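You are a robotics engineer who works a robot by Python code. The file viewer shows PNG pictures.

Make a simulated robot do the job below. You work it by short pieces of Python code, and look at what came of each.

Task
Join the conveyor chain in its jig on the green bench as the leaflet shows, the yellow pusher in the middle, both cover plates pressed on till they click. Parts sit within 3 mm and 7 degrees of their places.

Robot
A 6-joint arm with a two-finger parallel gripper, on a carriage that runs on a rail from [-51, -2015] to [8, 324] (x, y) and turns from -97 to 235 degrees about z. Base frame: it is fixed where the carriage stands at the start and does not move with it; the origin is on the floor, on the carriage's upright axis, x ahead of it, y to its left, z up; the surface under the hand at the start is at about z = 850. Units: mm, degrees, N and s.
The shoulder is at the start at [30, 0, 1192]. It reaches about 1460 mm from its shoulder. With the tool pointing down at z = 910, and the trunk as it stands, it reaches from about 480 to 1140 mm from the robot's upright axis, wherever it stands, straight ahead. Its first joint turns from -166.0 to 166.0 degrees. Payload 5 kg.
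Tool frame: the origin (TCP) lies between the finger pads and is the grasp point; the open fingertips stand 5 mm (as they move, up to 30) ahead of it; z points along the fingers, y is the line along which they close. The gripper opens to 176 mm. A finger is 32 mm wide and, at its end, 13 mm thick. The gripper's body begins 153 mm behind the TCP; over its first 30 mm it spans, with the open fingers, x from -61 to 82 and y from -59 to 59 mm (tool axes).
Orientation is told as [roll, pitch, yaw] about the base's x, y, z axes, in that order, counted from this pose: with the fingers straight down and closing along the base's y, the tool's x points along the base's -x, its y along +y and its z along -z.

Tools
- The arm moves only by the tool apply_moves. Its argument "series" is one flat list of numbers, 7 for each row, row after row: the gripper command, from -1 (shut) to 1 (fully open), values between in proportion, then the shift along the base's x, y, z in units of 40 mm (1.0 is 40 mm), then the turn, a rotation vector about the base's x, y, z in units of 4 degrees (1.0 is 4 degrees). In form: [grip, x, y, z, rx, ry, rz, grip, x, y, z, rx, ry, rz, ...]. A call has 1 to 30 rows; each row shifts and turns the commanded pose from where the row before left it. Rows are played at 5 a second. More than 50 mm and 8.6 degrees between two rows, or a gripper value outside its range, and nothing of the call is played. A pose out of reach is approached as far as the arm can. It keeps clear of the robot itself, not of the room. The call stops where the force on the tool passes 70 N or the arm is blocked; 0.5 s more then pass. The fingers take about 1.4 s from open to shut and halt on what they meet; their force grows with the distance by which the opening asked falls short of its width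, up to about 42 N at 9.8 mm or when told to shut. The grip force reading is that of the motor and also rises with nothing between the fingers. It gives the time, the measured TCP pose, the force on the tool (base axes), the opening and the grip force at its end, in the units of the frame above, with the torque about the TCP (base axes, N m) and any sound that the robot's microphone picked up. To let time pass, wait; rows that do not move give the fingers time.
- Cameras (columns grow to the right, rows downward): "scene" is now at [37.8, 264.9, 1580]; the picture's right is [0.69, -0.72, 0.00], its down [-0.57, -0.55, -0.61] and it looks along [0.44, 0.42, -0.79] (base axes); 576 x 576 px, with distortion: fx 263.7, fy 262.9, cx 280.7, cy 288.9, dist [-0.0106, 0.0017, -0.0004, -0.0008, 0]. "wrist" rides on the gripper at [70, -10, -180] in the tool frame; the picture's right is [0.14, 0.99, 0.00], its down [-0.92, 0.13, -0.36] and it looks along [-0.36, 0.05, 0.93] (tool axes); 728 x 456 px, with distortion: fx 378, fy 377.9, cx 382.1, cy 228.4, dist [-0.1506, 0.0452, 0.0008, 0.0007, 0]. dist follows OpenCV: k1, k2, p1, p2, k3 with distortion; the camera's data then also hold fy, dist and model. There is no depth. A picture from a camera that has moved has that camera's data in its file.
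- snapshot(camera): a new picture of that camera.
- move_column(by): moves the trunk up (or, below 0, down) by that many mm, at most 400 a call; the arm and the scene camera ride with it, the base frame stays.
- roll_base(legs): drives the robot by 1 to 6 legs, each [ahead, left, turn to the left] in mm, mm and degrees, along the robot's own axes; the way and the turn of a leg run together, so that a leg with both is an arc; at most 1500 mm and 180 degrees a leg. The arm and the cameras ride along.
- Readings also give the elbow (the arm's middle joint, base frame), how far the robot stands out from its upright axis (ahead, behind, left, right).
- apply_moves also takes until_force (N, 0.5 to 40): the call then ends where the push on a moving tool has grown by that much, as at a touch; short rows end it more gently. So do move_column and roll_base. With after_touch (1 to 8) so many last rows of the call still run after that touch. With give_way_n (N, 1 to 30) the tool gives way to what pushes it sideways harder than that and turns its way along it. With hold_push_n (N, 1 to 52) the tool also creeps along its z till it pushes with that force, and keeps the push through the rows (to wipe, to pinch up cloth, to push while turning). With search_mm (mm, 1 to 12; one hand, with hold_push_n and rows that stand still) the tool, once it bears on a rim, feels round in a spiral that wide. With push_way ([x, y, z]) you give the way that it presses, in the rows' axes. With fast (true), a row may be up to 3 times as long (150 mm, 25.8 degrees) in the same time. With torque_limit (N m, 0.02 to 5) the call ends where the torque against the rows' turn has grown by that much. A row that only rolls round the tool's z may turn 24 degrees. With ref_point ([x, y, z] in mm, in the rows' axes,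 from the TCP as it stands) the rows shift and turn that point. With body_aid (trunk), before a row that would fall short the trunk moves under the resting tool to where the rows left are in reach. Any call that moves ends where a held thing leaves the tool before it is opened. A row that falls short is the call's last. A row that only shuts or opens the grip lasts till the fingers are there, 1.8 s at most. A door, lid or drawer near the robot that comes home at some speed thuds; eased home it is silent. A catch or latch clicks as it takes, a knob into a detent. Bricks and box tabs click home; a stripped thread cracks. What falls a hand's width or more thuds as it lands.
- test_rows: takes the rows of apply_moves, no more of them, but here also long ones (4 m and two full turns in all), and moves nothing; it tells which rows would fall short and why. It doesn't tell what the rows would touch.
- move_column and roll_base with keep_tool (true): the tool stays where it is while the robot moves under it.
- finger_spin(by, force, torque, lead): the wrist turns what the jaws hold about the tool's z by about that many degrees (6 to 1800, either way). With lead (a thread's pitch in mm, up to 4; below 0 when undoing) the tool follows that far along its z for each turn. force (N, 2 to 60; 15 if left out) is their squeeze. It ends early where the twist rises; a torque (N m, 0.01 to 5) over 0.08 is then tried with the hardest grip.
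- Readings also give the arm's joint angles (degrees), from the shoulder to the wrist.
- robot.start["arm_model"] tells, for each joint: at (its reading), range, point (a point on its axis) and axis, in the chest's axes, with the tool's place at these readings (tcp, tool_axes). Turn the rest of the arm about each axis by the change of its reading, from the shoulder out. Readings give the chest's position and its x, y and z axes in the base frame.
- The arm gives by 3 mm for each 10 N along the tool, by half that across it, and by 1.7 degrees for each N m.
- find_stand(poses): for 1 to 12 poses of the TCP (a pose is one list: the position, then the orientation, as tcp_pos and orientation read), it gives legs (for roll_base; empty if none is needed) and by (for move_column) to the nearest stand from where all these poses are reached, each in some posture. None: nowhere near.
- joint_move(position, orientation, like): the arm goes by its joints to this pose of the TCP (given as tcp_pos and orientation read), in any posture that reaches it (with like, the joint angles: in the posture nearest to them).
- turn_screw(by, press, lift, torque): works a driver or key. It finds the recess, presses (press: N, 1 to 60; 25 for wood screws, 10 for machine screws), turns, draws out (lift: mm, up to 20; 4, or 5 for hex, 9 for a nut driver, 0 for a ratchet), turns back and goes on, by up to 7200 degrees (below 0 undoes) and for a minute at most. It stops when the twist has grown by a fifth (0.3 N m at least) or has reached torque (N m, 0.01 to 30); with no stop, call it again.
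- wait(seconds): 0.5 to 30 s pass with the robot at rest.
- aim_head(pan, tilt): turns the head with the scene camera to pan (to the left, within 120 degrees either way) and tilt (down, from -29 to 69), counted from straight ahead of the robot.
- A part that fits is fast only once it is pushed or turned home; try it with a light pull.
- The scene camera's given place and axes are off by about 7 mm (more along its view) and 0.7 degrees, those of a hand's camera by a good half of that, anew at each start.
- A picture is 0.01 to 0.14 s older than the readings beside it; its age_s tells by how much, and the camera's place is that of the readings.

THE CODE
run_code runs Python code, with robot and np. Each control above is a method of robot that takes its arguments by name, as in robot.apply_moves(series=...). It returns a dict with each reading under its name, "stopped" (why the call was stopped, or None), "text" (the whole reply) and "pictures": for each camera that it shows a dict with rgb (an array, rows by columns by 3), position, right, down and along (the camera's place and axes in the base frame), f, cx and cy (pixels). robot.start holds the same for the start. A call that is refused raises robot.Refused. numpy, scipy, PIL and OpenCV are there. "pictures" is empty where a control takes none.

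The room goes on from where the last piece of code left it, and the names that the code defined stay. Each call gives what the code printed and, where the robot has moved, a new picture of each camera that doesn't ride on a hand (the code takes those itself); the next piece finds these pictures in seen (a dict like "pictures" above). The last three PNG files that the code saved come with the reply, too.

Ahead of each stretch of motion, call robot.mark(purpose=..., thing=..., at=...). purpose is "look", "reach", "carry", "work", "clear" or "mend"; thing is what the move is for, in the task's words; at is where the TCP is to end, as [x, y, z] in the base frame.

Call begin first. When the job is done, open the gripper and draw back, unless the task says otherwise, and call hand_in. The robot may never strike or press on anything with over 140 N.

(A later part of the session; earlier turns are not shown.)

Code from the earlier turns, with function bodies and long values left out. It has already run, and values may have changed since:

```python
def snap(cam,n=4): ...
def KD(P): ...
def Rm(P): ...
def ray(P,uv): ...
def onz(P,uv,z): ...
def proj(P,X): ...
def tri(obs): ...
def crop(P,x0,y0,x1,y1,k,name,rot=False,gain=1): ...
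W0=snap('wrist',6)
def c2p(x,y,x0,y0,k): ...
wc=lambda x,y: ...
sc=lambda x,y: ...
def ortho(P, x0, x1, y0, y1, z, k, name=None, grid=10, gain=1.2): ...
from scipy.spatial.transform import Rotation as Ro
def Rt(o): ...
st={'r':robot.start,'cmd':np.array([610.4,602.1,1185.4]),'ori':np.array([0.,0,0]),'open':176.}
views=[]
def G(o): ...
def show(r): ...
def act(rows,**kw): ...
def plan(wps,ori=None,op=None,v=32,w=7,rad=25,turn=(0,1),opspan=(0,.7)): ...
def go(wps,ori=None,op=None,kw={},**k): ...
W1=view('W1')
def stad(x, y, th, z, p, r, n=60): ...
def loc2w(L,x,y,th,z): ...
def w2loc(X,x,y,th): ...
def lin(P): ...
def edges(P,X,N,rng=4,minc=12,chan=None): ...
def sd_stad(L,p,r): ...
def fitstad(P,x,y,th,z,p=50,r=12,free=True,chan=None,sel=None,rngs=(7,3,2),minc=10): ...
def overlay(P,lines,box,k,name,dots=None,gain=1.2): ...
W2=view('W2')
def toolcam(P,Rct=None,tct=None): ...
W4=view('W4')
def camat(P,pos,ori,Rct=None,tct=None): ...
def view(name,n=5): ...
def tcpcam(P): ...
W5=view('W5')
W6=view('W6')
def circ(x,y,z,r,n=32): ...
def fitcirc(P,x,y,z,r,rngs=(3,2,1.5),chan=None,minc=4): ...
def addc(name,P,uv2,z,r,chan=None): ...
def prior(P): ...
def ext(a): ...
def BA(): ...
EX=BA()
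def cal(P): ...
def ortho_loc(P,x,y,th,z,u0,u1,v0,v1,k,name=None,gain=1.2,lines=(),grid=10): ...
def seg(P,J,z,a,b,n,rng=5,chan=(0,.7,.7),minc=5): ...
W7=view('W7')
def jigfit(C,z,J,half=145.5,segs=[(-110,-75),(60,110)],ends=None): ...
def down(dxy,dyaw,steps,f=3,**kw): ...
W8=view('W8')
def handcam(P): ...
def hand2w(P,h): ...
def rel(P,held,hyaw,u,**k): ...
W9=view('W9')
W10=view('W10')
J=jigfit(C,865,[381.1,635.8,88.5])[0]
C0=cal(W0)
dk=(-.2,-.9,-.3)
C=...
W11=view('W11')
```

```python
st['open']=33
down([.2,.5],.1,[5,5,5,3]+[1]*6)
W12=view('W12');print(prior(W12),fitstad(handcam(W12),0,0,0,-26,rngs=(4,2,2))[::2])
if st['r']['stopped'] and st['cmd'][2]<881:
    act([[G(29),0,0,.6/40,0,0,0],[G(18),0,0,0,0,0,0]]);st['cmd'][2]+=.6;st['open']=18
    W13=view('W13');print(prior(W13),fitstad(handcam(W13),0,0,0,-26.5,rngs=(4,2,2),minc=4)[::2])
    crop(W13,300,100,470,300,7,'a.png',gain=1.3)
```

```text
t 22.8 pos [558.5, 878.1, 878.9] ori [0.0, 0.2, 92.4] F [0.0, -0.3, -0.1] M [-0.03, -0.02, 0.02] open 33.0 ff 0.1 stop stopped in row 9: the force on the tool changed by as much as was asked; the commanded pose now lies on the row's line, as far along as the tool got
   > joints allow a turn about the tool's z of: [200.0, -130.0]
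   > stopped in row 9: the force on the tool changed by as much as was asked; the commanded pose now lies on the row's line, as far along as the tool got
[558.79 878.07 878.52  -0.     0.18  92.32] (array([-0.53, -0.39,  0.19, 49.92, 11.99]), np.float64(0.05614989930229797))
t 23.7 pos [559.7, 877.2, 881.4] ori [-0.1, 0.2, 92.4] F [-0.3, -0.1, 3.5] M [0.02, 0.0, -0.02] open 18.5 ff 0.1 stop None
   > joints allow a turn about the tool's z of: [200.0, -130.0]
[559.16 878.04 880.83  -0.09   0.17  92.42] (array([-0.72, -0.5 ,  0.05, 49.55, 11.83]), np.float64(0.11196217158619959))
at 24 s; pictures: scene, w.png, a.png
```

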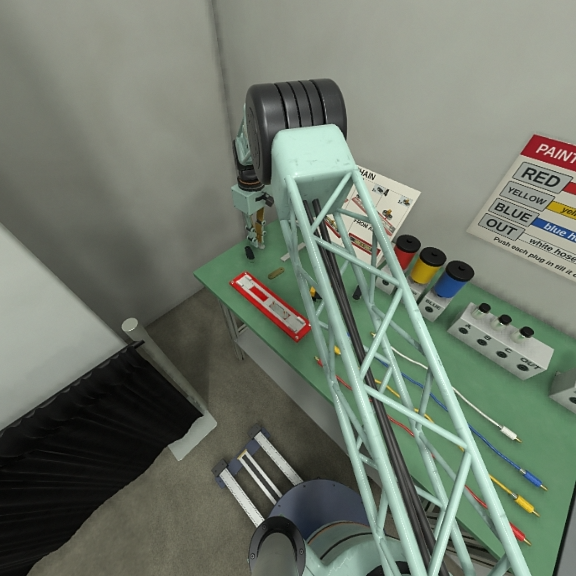

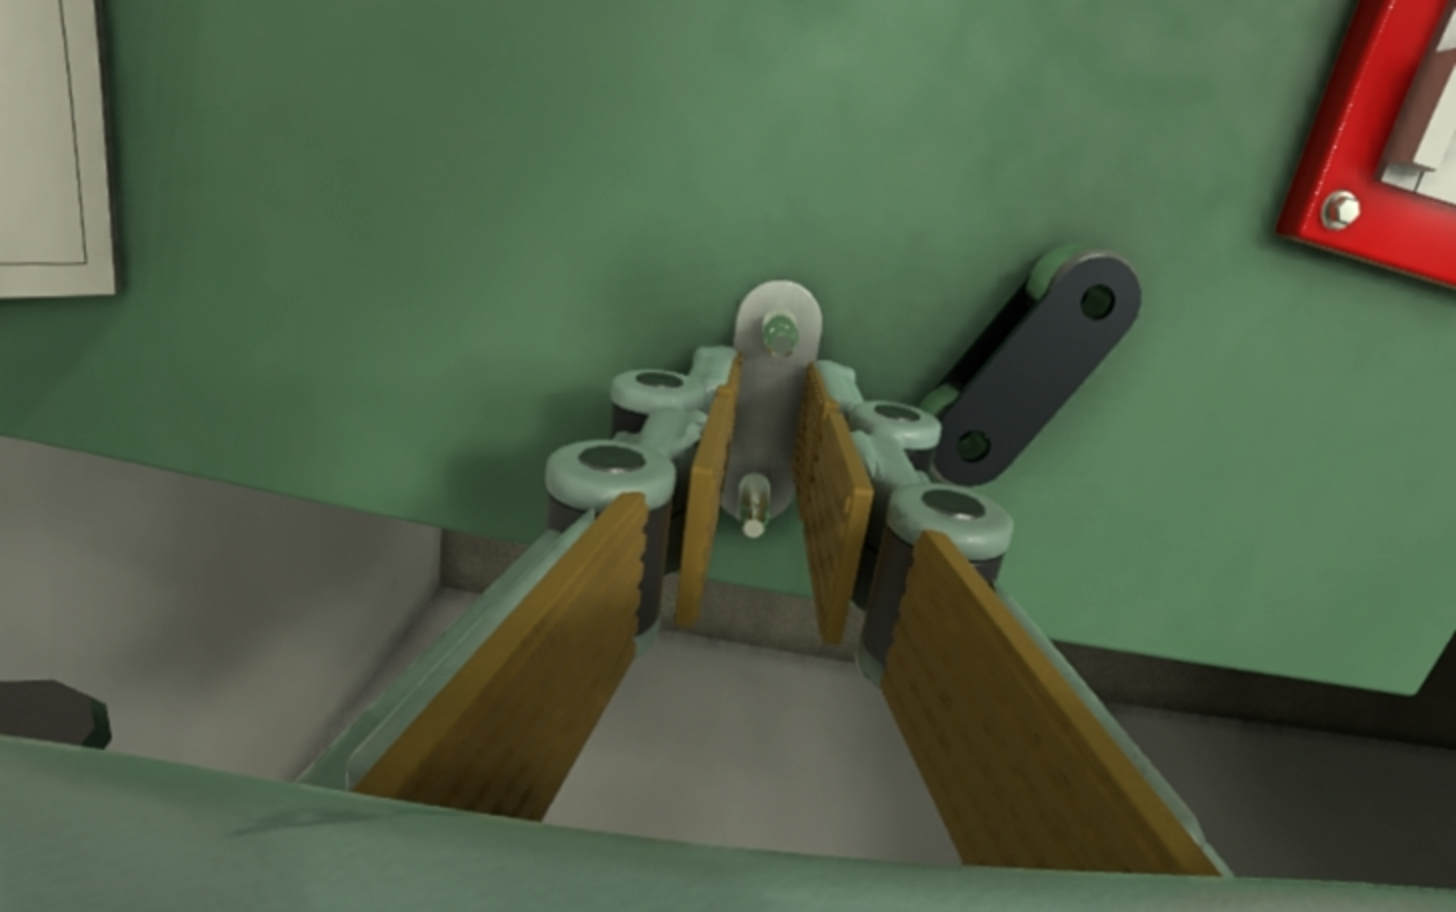

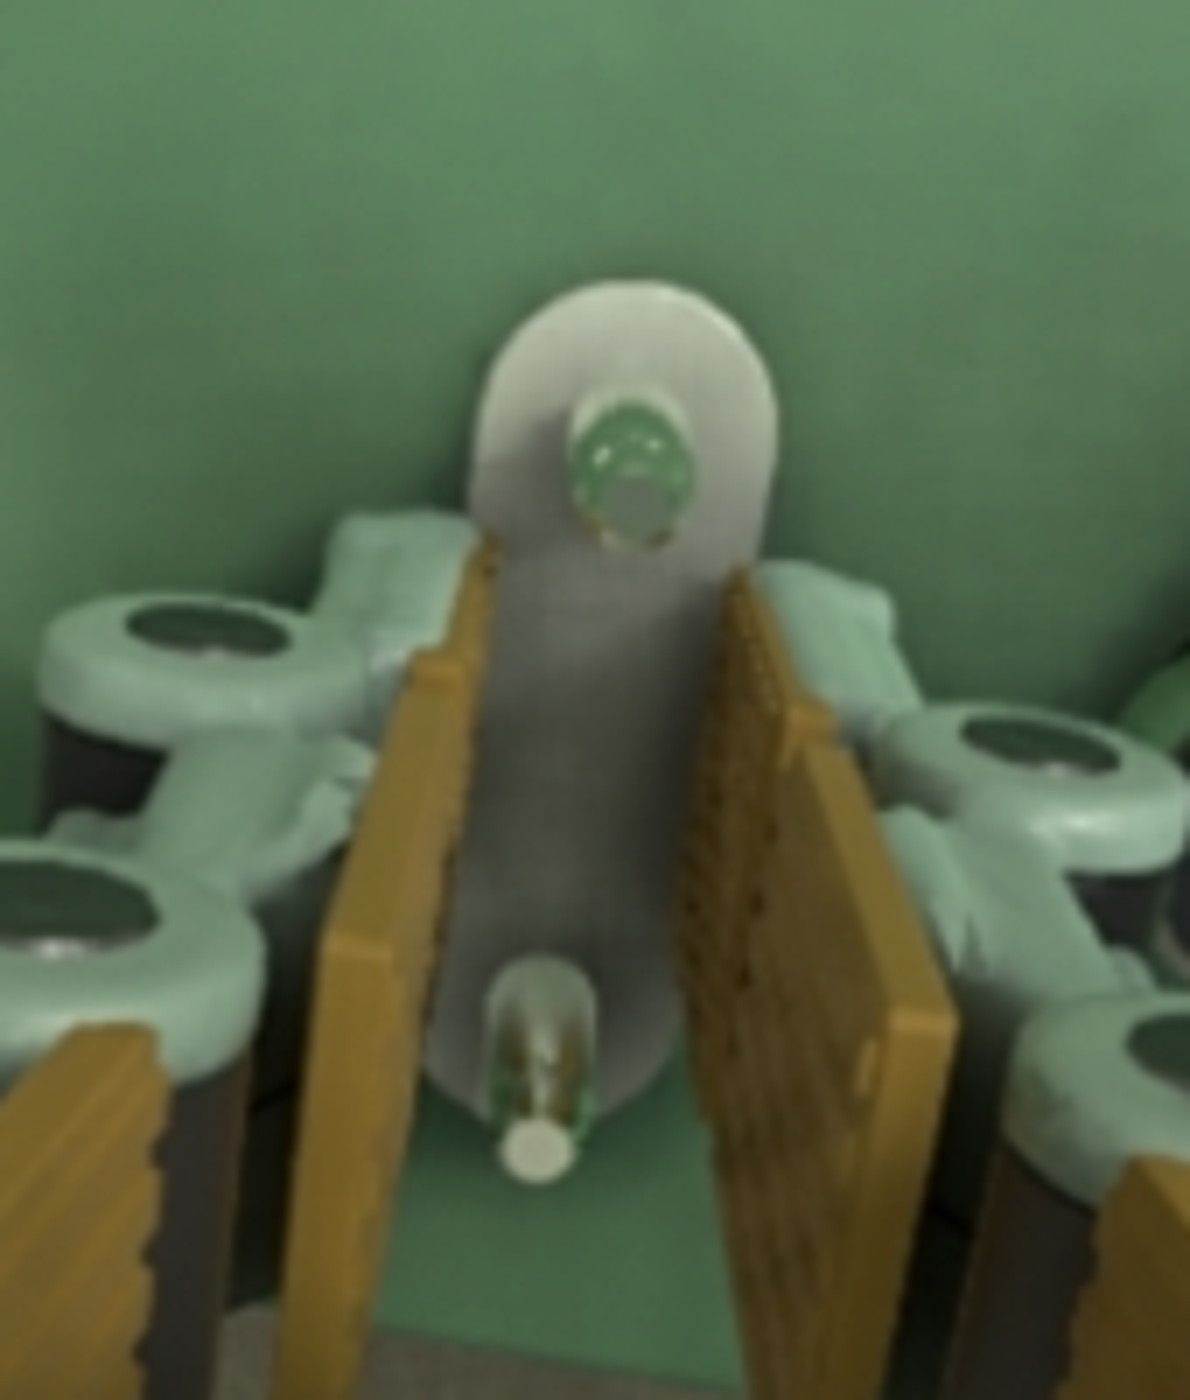

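```python
robot.mark(purpose='mend',thing='second pin plate',at=[559.6,878,878.2])
act([[G(31),0,0,0,0,0,0],[G(31),0,0,-1.6/40,0,0,0],[G(31),0,0,0,0,0,0],[G(31),0,0,0,0,0,0]]);st['open']=31;st['cmd'][2]=878.1
W14=view('W14');print(prior(W14),fitstad(handcam(W14),0,0,0,-26,rngs=(4,2,2))[::2])
for P in (W4,W5,W12,W13): print(P['name'],fitstad(handcam(P),0,0,0,-26,rngs=(4,2,2),minc=4,sel=lambda L:np.abs(L[:,0])>22)[::2])
```

```text
t 25.1 pos [561.2, 878.2, 880.5] ori [-0.3, -0.1, 92.3] F [0.8, 1.3, 8.0] M [0.08, -0.13, 0.0] open 31.0 ff 0.1 stop None
   > mean force: [0.03, 0.82, 7.07]
   > joints allow a turn about the tool's z of: [200.0, -130.0]
[560.3  878.48 880.22  -0.28  -0.12  92.31] (array([-0.67, -4.01, -0.56, 49.68, 11.72]), np.float64(0.08738124597878283))
W4 (array([-0.88, -0.82, -0.02, 49.96, 11.95]), np.float64(0.08553789786470833))
W5 (array([-0.83, -0.28,  0.03, 50.11, 11.91]), np.float64(0.06491082748936616))
W12 (array([-0.52, -0.39,  0.16, 50.09, 11.92]), np.float64(0.060917434033816775))
W13 (array([-0.88, -0.51,  0.06, 49.48, 11.78]), np.float64(0.08456475557272647))
at 26 s; pictures: scene, w.png
```

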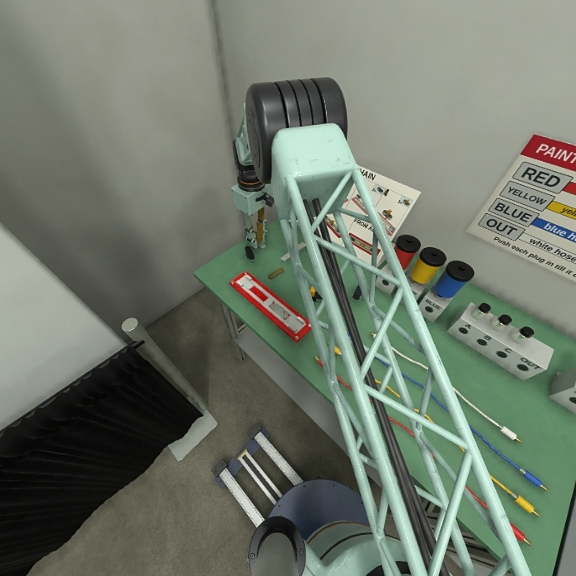

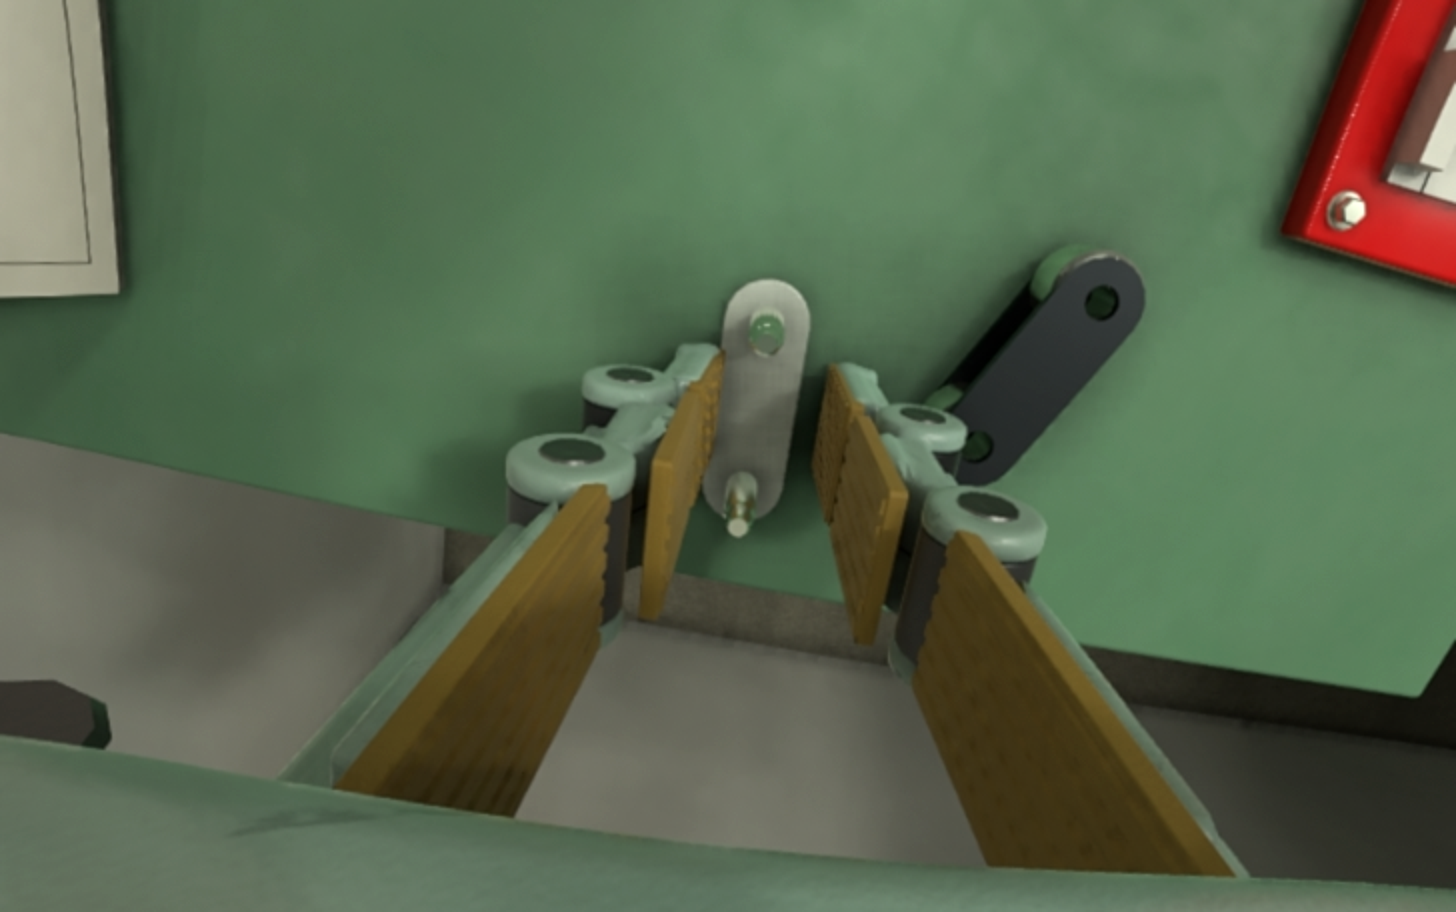

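```python
robot.mark(purpose='mend',thing='second pin plate',at=[564.3,878,878])
rows=[[G(31),0,0,3/40,0,0,0],[G(31),0,0,2.5/40,0,0,0],[G(35),2.5/40,0,0,0,0,0],[G(35),2.5/40,0,-1/40,0,0,-.4/4],[G(35),0,0,-3/40,0,0,0],[G(35),0,0,-1.9/40,0,0,0],[G(35),0,0,0,0,0,0],[G(35),0,0,0,0,0,0],[G(35),0,0,0,0,0,0]]
act(rows);st['open']=35;st['cmd']+=[5,0,-.4];st['ori'][2]-=.4
W15=view('W15');print(st['cmd'],prior(W15),fitstad(handcam(W15),0,0,0,-26,rngs=(4,2,2),minc=4,sel=lambda L:np.abs(L[:,0])>22)[::2])
```

```text
t 27.4 pos [564.7, 878.2, 878.9] ori [0.1, 0.1, 92.3] F [0.1, -0.8, 4.0] M [-0.01, 0.04, 0.03] open 35.3 ff 0.0 stop None
   > mean force: [-0.06, -0.42, 3.84]
   > joints allow a turn about the tool's z of: [200.0, -140.0]
[564.8 878.2 877.7] [564.41 878.64 878.27  -0.01  -0.02  92.31] (array([-0.28, -0.62, -0.72, 49.92, 11.95]), np.float64(0.08528094821028809))
at 27 s; pictures: scene, w.png
```

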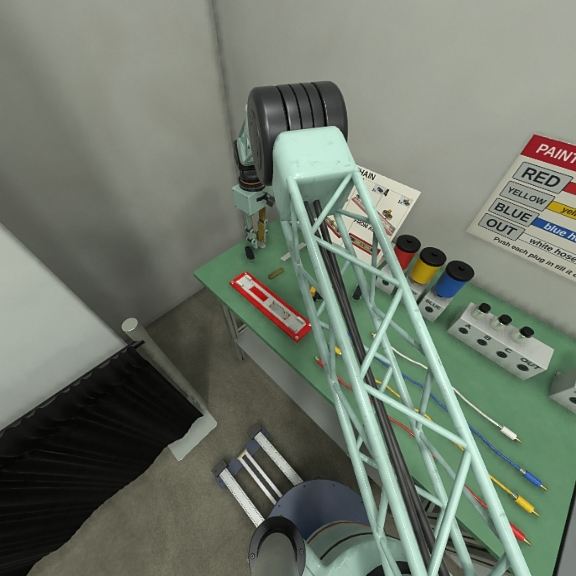

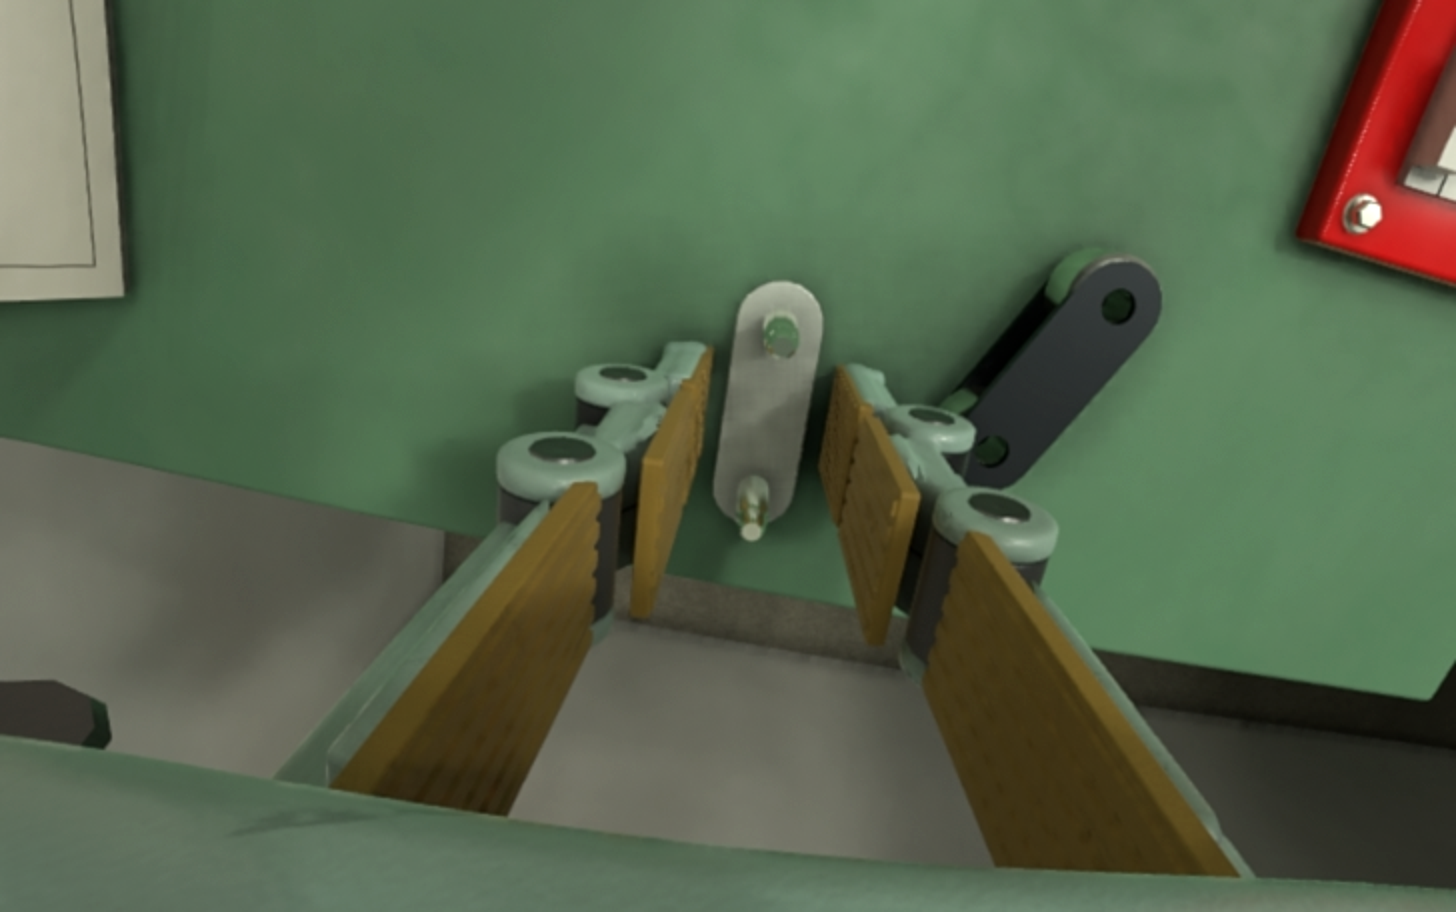

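```python
act([[G(18),0,0,0,0,0,0]]);st['open']=18
W16=view('W16');print(prior(W16),fitstad(handcam(W16),0,0,0,-26,rngs=(4,2,2),minc=4,sel=lambda L:np.abs(L[:,0])>22)[::2])
crop(W16,300,100,470,300,7,'a.png',gain=1.3)
```

```text
t 28.2 pos [564.7, 878.3, 878.4] ori [0.1, 0.1, 92.3] F [0.7, 0.4, 2.5] M [0.0, 0.02, 0.0] open 24.0 ff 23.4 stop None
   > mean force: [0.19, -0.35, 3.62]
   > joints allow a turn about the tool's z of: [200.0, -140.0]
[564.09 878.23 878.11   0.03   0.06  92.3 ] (array([-0.26, -0.13, -0.18, 50.17, 11.93]), np.float64(0.07074627053885685))
at 28 s; pictures: scene, w.png, a.png
```

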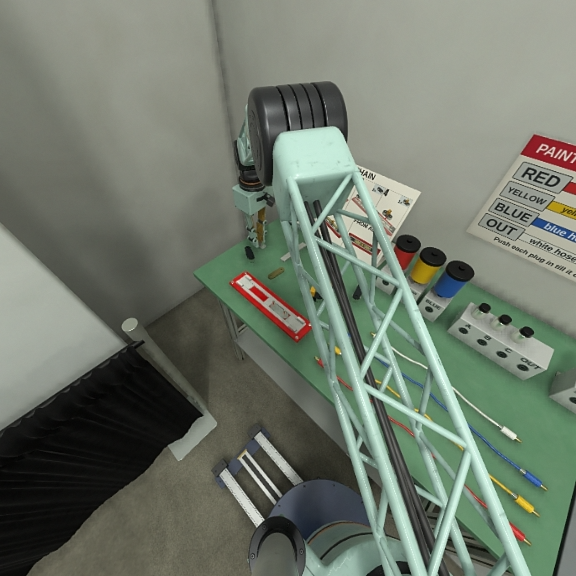

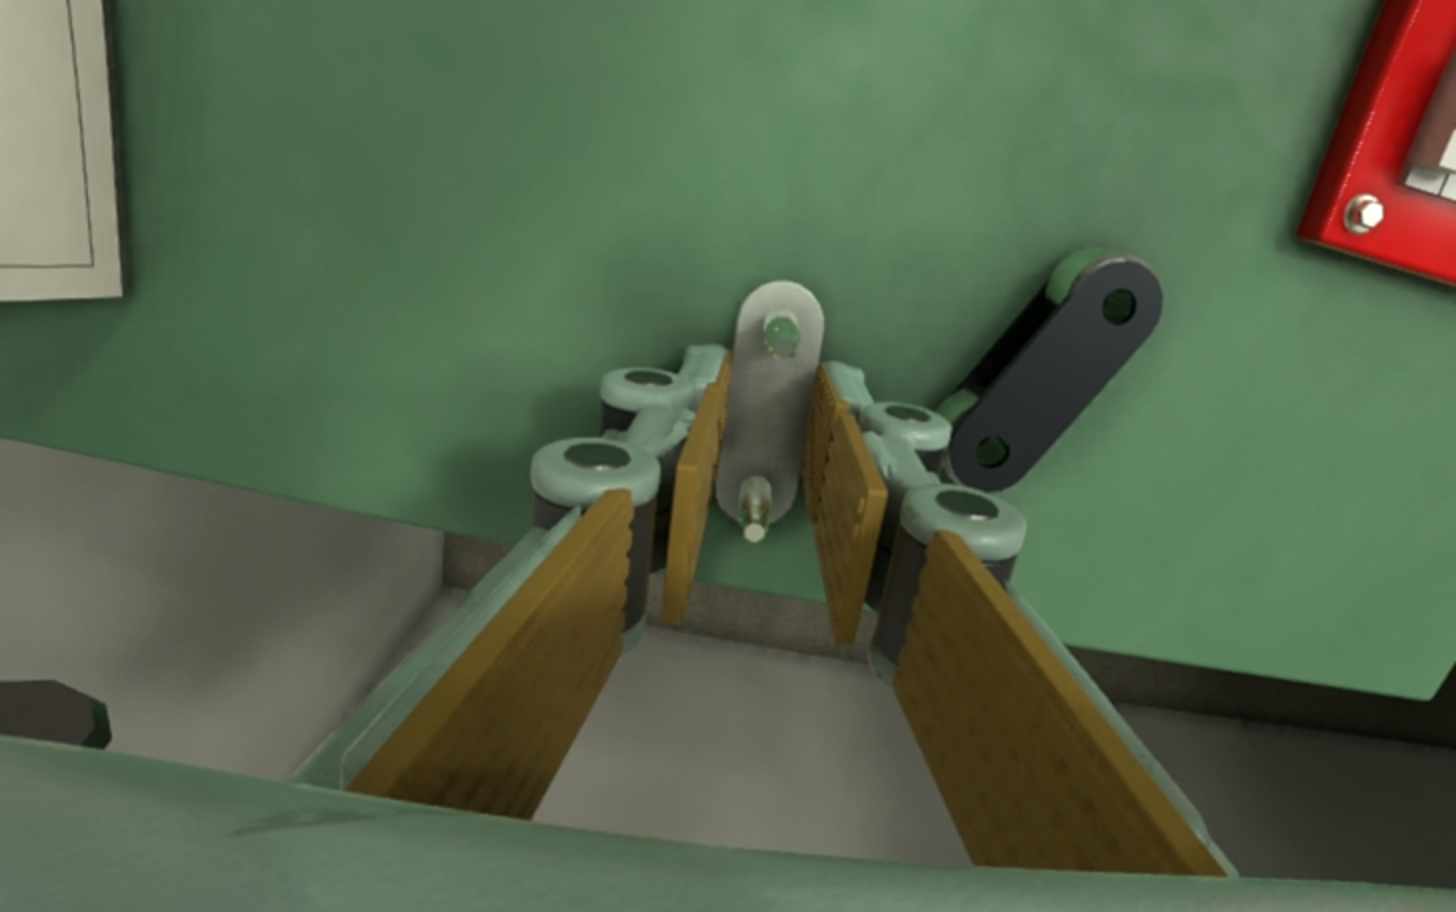

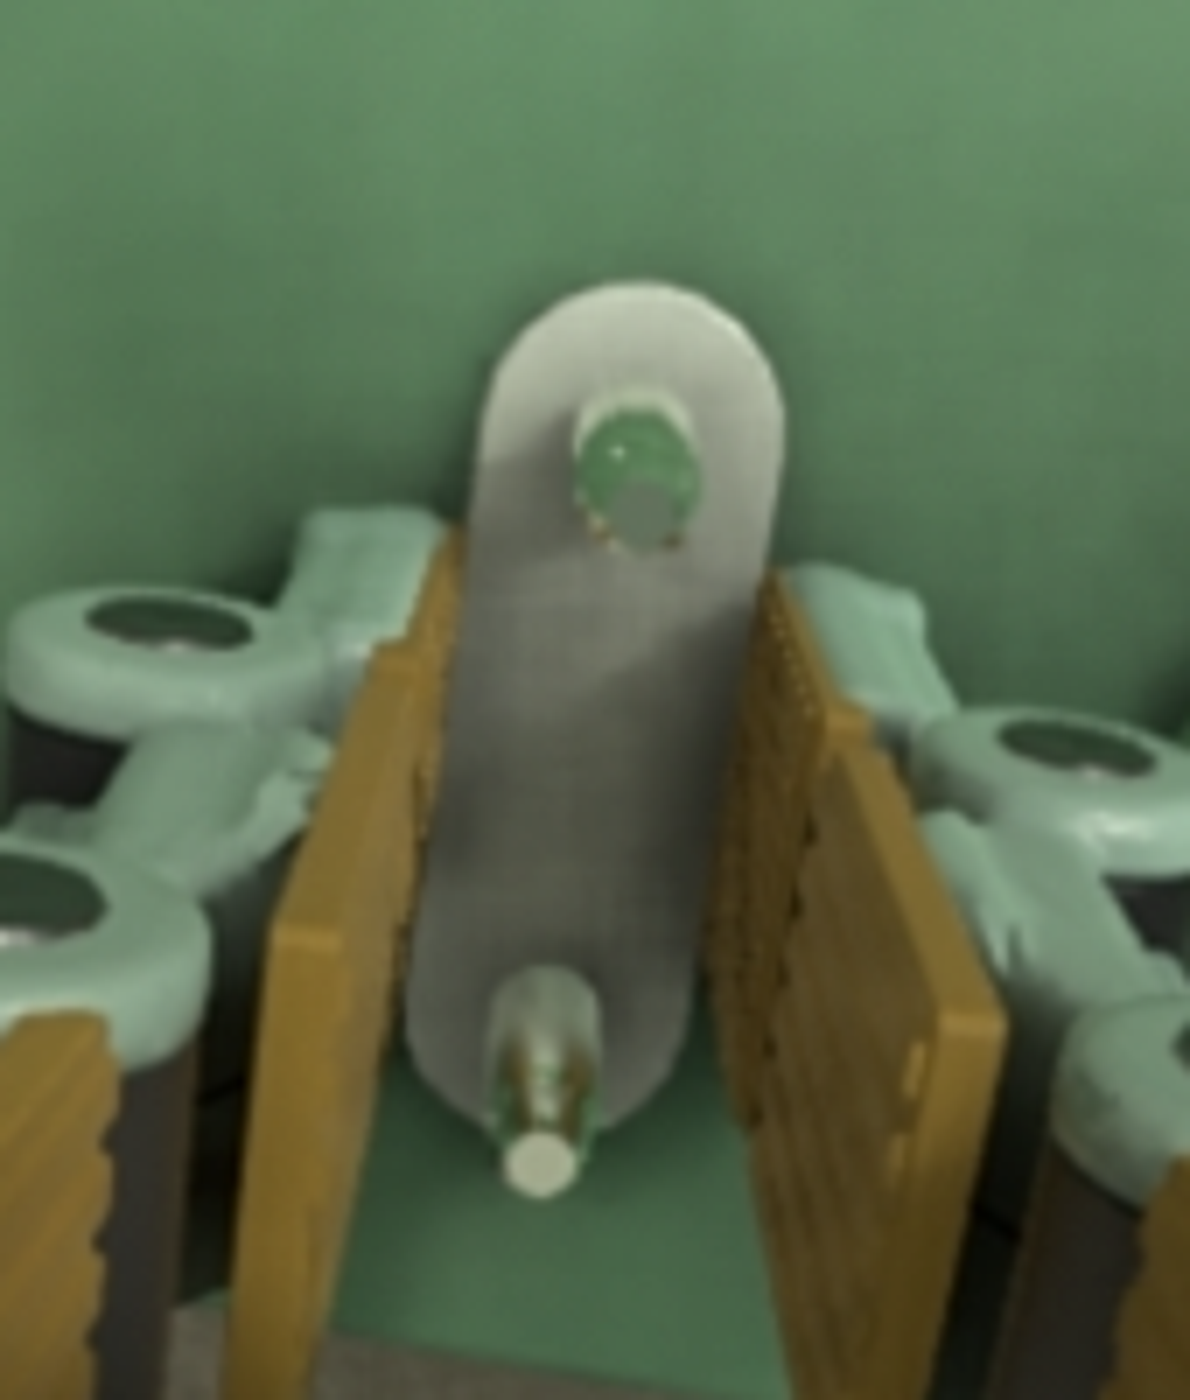

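```python
robot.mark(purpose='carry',thing='second pin plate',at=[382.3,686,894])
go([[563,877,930],[383,687,930],[382.3,686,899]],ori=88.6,rad=28,v=34)
W17=view('W17');print(prior(W17))
ortho_loc(cal(W17),381.1,635.8,88.5,865,-90,170,-42,42,6,'a.png')
crop(W17,300,100,470,300,7,'b.png',gain=1.3)
```

```text
t 31.1 pos [380.7, 685.4, 898.5] ori [0.2, 0.0, 88.7] F [0.0, -0.4, -0.8] M [0.02, 0.0, -0.02] open 24.0 ff 23.4 stop None
   > joints allow a turn about the tool's z of: [190.0, -140.0]
[380.76 685.84 898.15   0.09  -0.06  88.66]
at 31 s; pictures: scene, w.png, a.png, b.png
```

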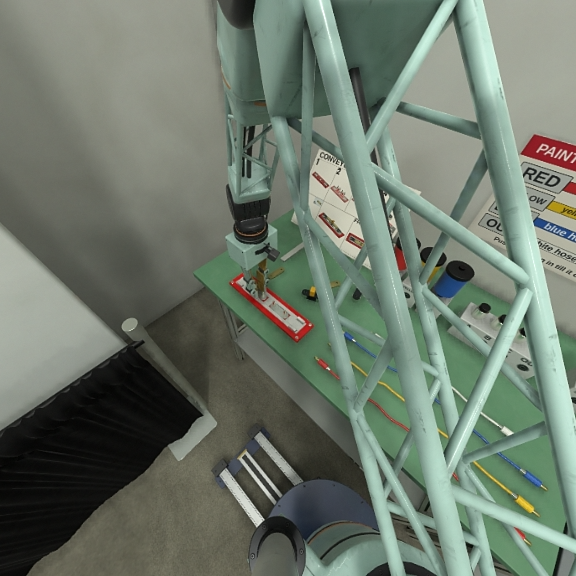

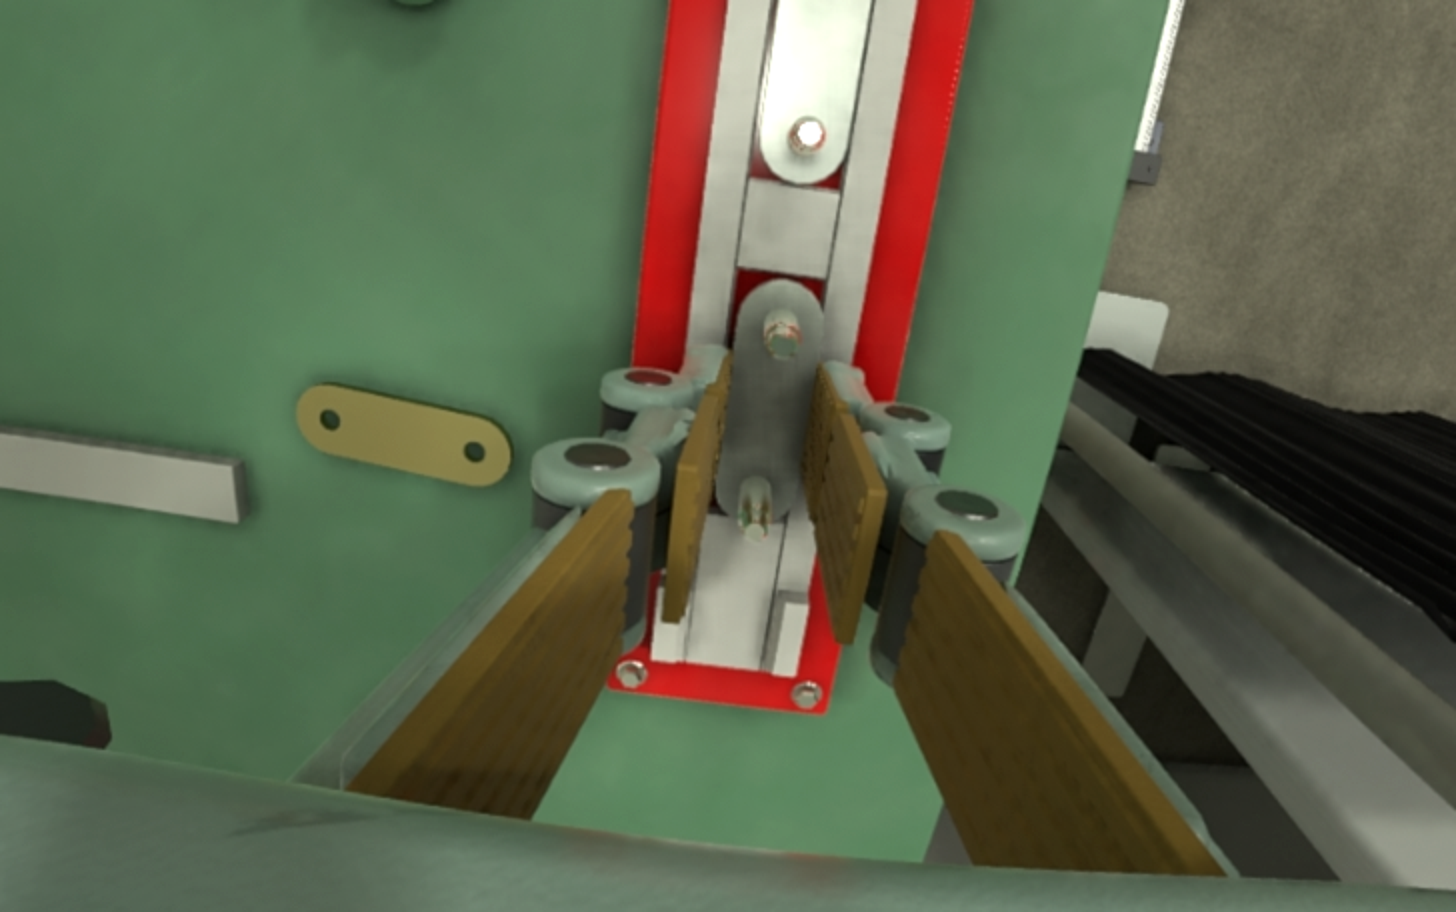

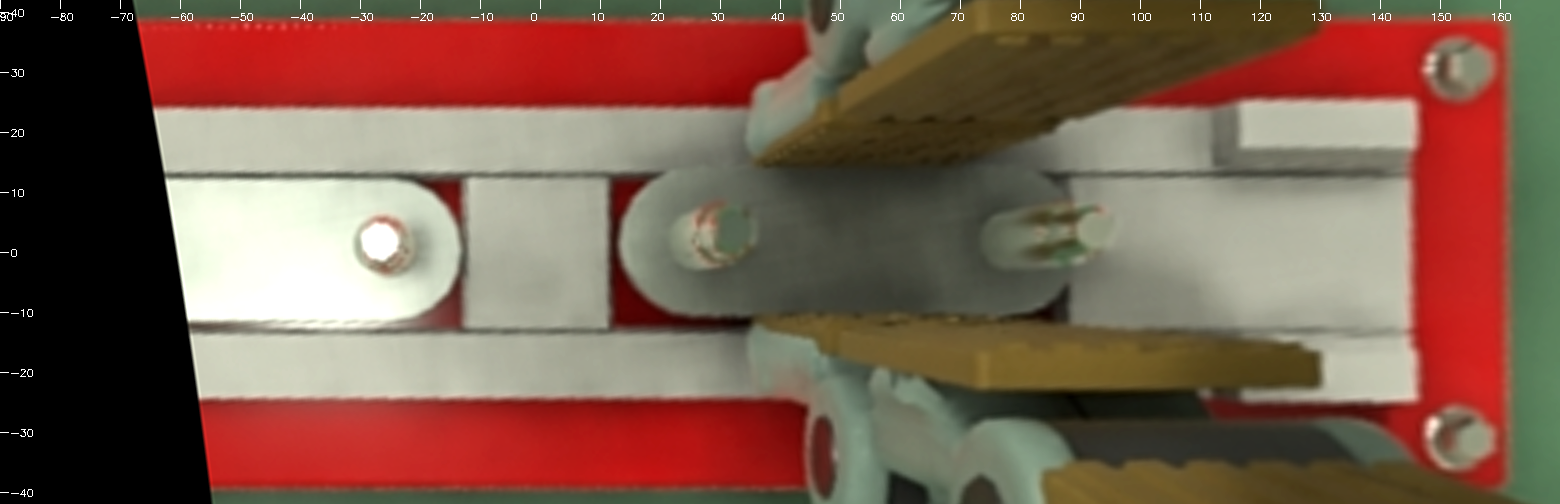

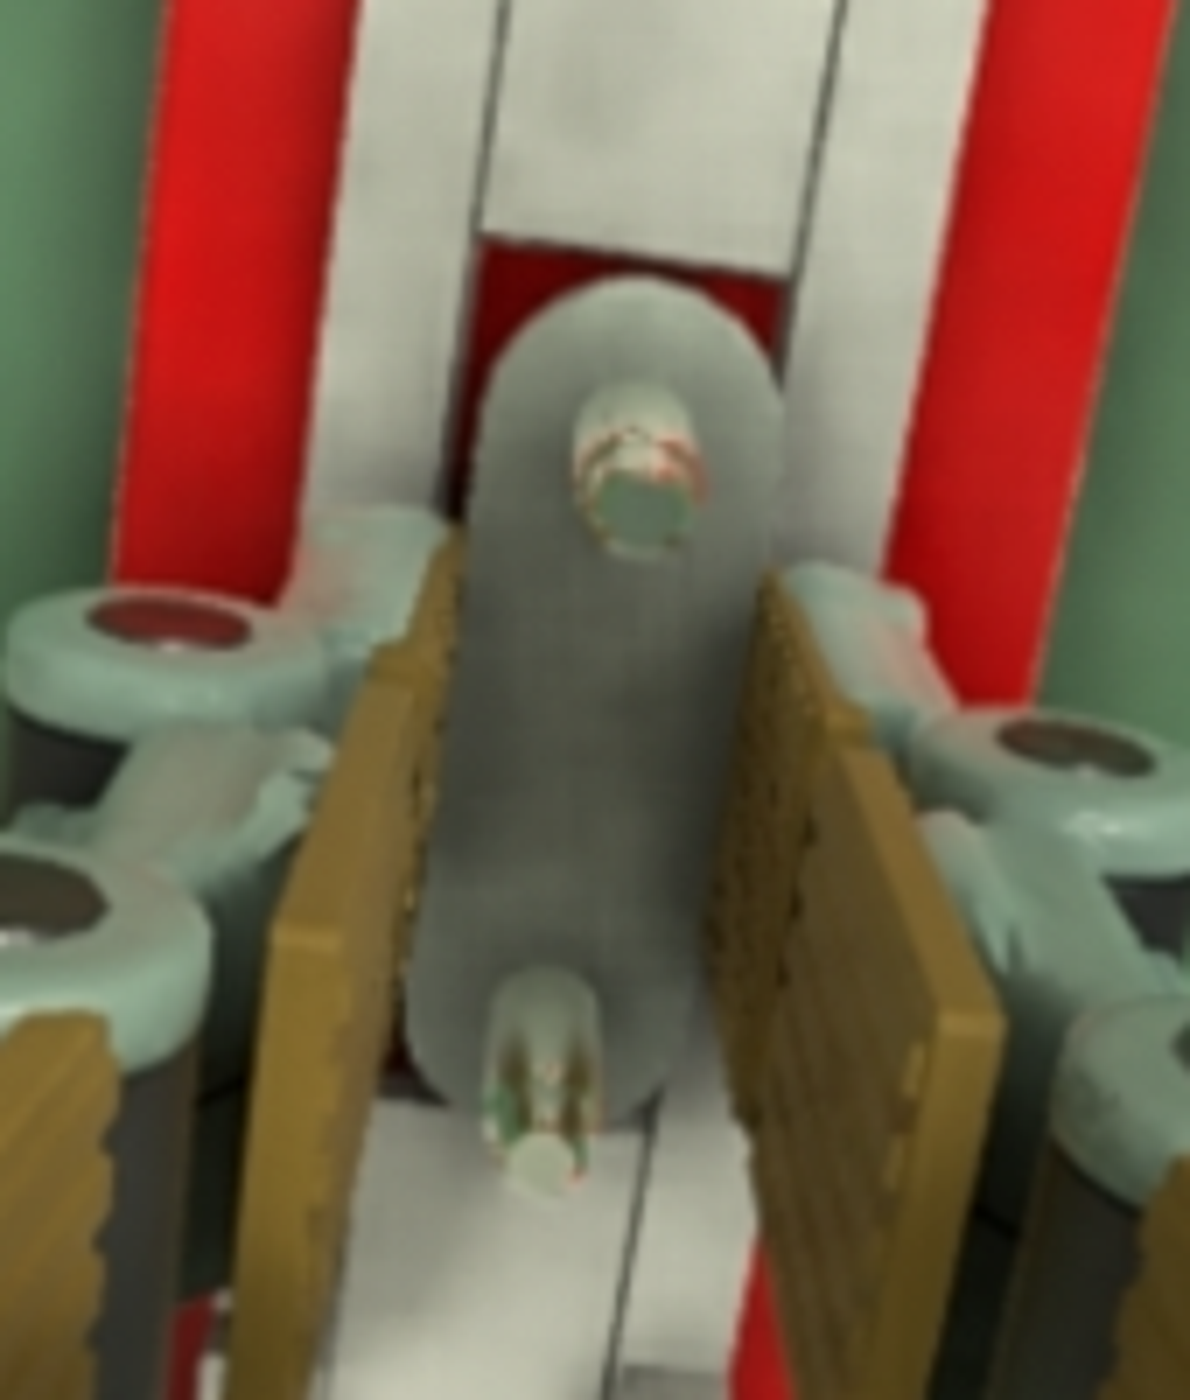

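```python
far=dict(segs=[(-52,-20),(0,28)],ends=[(11.5,1),(145.5,1)])
rel(W17,[-.26,-.15,-26],-.1,50,**far)
def nudge(d,dyaw=0,n=2,still=0):
    g=G(st['open']);d=np.array(d,float)
    r=act([[g,*(d/n/40),0,0,dyaw/n/4]]*n+[[g,0,0,0,0,0,0]]*still);st['cmd']=st['cmd']+d;st['ori']=st['ori']+[0,0,dyaw];return r
nudge([.5,0,-3.5],0,3)
W18=view('W18');rel(W18,[-.26,-.15,-26],-.1,50,**far)
crop(W18,300,100,470,300,7,'b.png',gain=1.3)
```

```text
J [381.26 635.72  88.54] [ 24.21 -24.21  24.26 -24.26] [ 11.56 145.44] held [380.86 685.6  872.15] need [1.68 0.1 ] dyaw -0.02 act-cmd [-1.7  -0.08]
t 32.0 pos [381.1, 685.8, 894.5] ori [0.1, 0.0, 88.7] F [0.5, 0.2, -1.0] M [0.01, -0.02, 0.0] open 24.0 ff 23.4 stop None
   > joints allow a turn about the tool's z of: [190.0, -140.0]
J [380.99 635.33  88.51] [ 24.08 -24.07  24.14 -24.14] [ 11.95 145.05] held [382.02 685.93 868.84] need [ 0.26 -0.62] dyaw -0.06 act-cmd [-0.8   0.65]
at 32 s; pictures: scene, w.png, b.png
```

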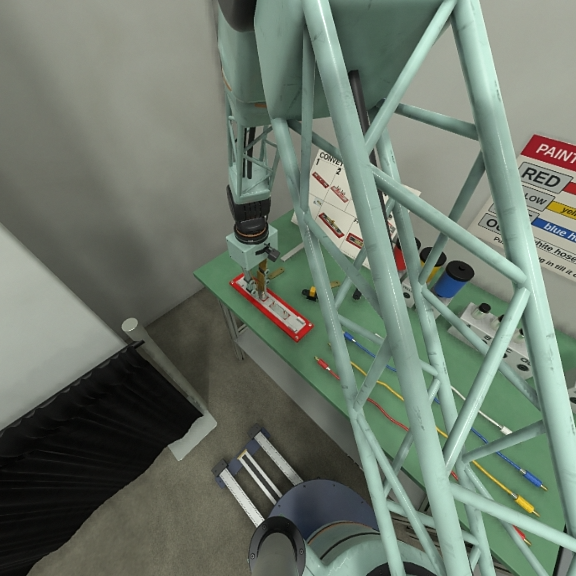

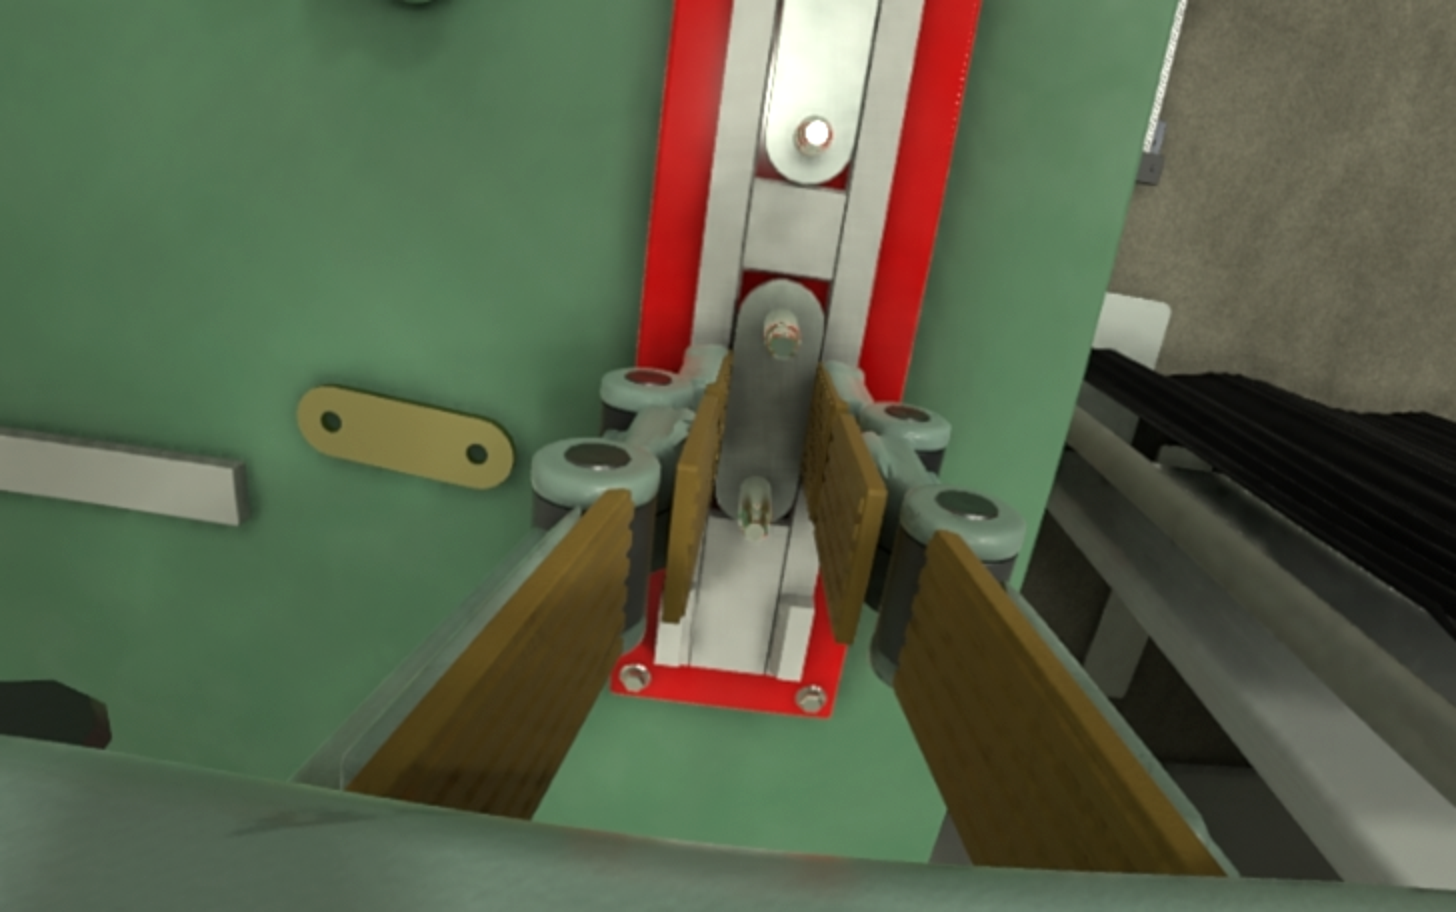

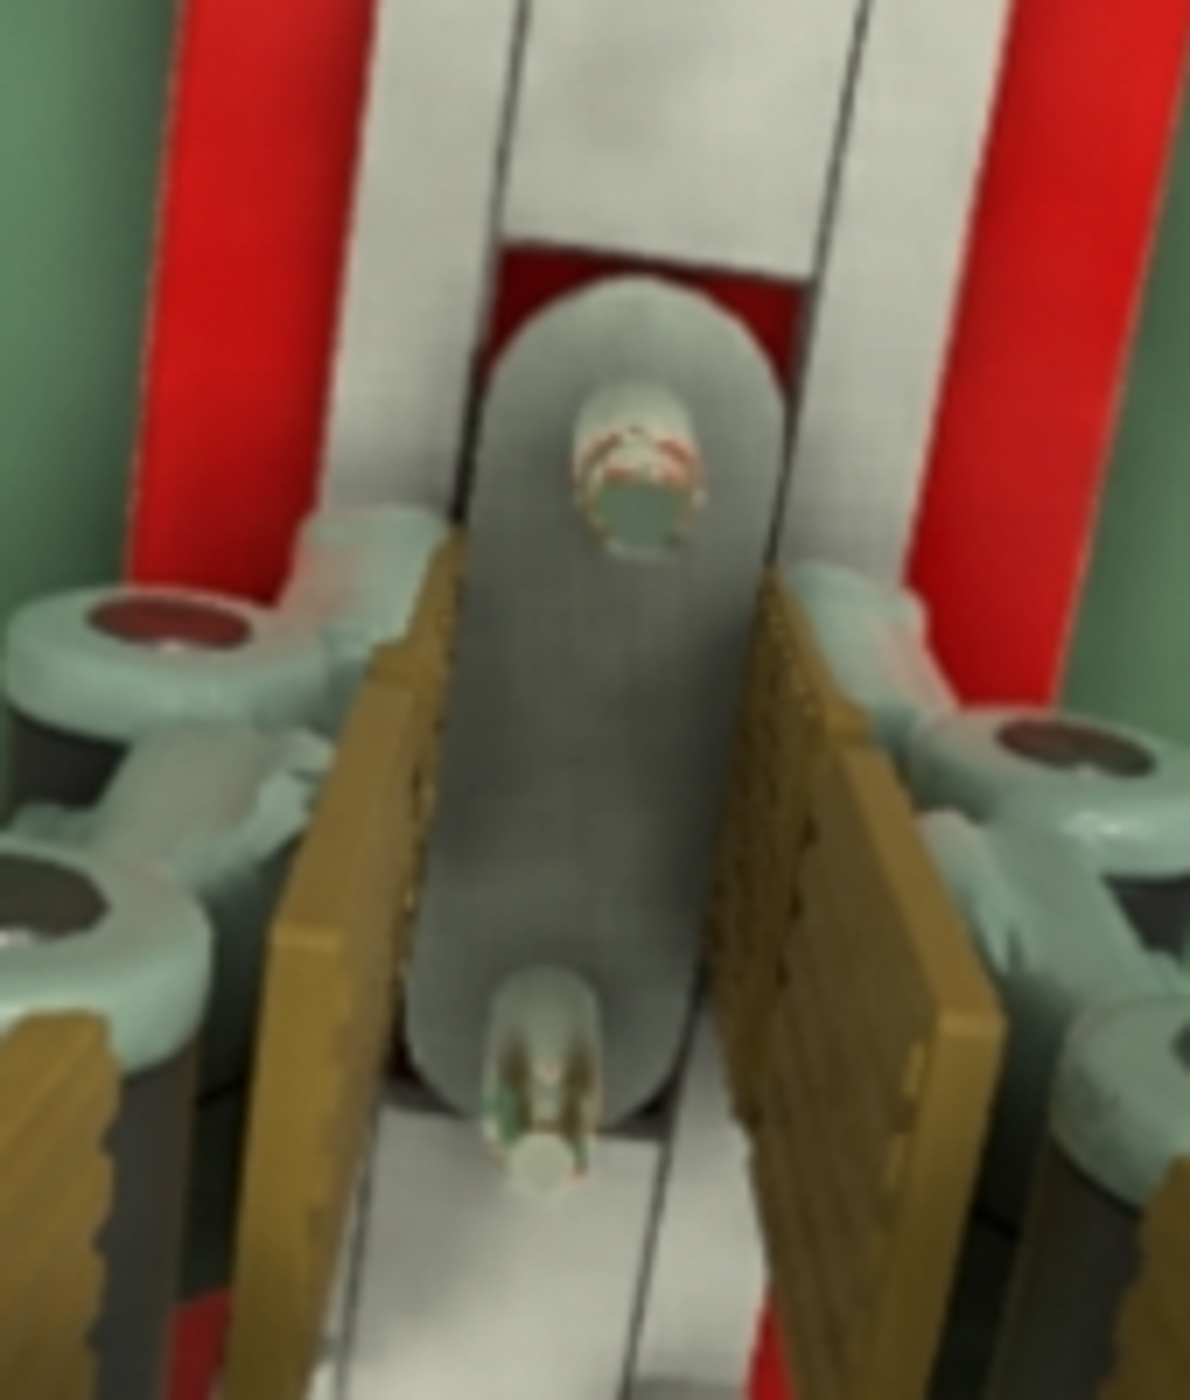

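```python
nudge([0,-.1,-2],0,2)
W19=view('W19');need,dy=rel(W19,[-.26,-.15,-26],-.1,50,**far)
if np.abs(need).max()<.65:
    robot.mark(purpose='clear',thing='second pin plate',at=[382.3,686,945])
    act([[G(34),0,0,0,0,0,0]]);st['open']=34
    W20=view('W20');C=cal(W20);J=jigfit(C,865,[381.1,635.8,88.5],**far)[0]
    q=fitstad(C,*loc2w([50,0],*J,0)[0,:2],88.5,865,rngs=(2,1.5),chan=(0,.7,.7),minc=3)[0];print(q,w2loc([*q[:2],0],*J))
crop(views[-1],300,100,470,300,7,'b.png',gain=1.3)
dk=(-.2,-.9,-.3)
for P in (W11,W13,W16):print(fitstad(cal(P),492.4,850.5,64.4,869.5,chan=dk,rngs=(3,2),minc=4)[::2])
```

```text
t 32.6 pos [382.1, 685.4, 894.5] ori [0.1, 0.0, 88.7] F [0.7, -0.1, 3.3] M [-0.03, -0.03, 0.01] open 24.0 ff 23.8 stop None
   > joints allow a turn about the tool's z of: [200.0, -140.0]
J [381.1  635.29  88.49] [ 24.19 -24.19  24.25 -24.25] [ 11.64 145.36] held [381.88 685.14 867.98] need [0.54 0.13] dyaw -0.1 act-cmd [-1.05  0.  ]
t 33.4 pos [382.6, 685.1, 894.5] ori [0.1, -0.1, 88.7] F [0.5, 0.8, 4.9] M [-0.07, 0.02, 0.0] open 34.1 ff 0.1 stop None
   > mean force: [0.24, 0.25, 3.48]
   > joints allow a turn about the tool's z of: [200.0, -140.0]
[381.51 685.86  88.64  50.39  11.86] [[49.76  0.08]]
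(array([492.12, 851.8 ,  63.68,  50.92,  12.08]), np.float64(0.05979300269853027))
(array([491.78, 850.67,  63.89,  50.05,  11.93]), np.float64(0.0670565797916236))
(array([491.88, 850.71,  63.52,  49.73,  12.08]), np.float64(0.0641030353040204))
at 33 s; pictures: scene, w.png, b.png
```

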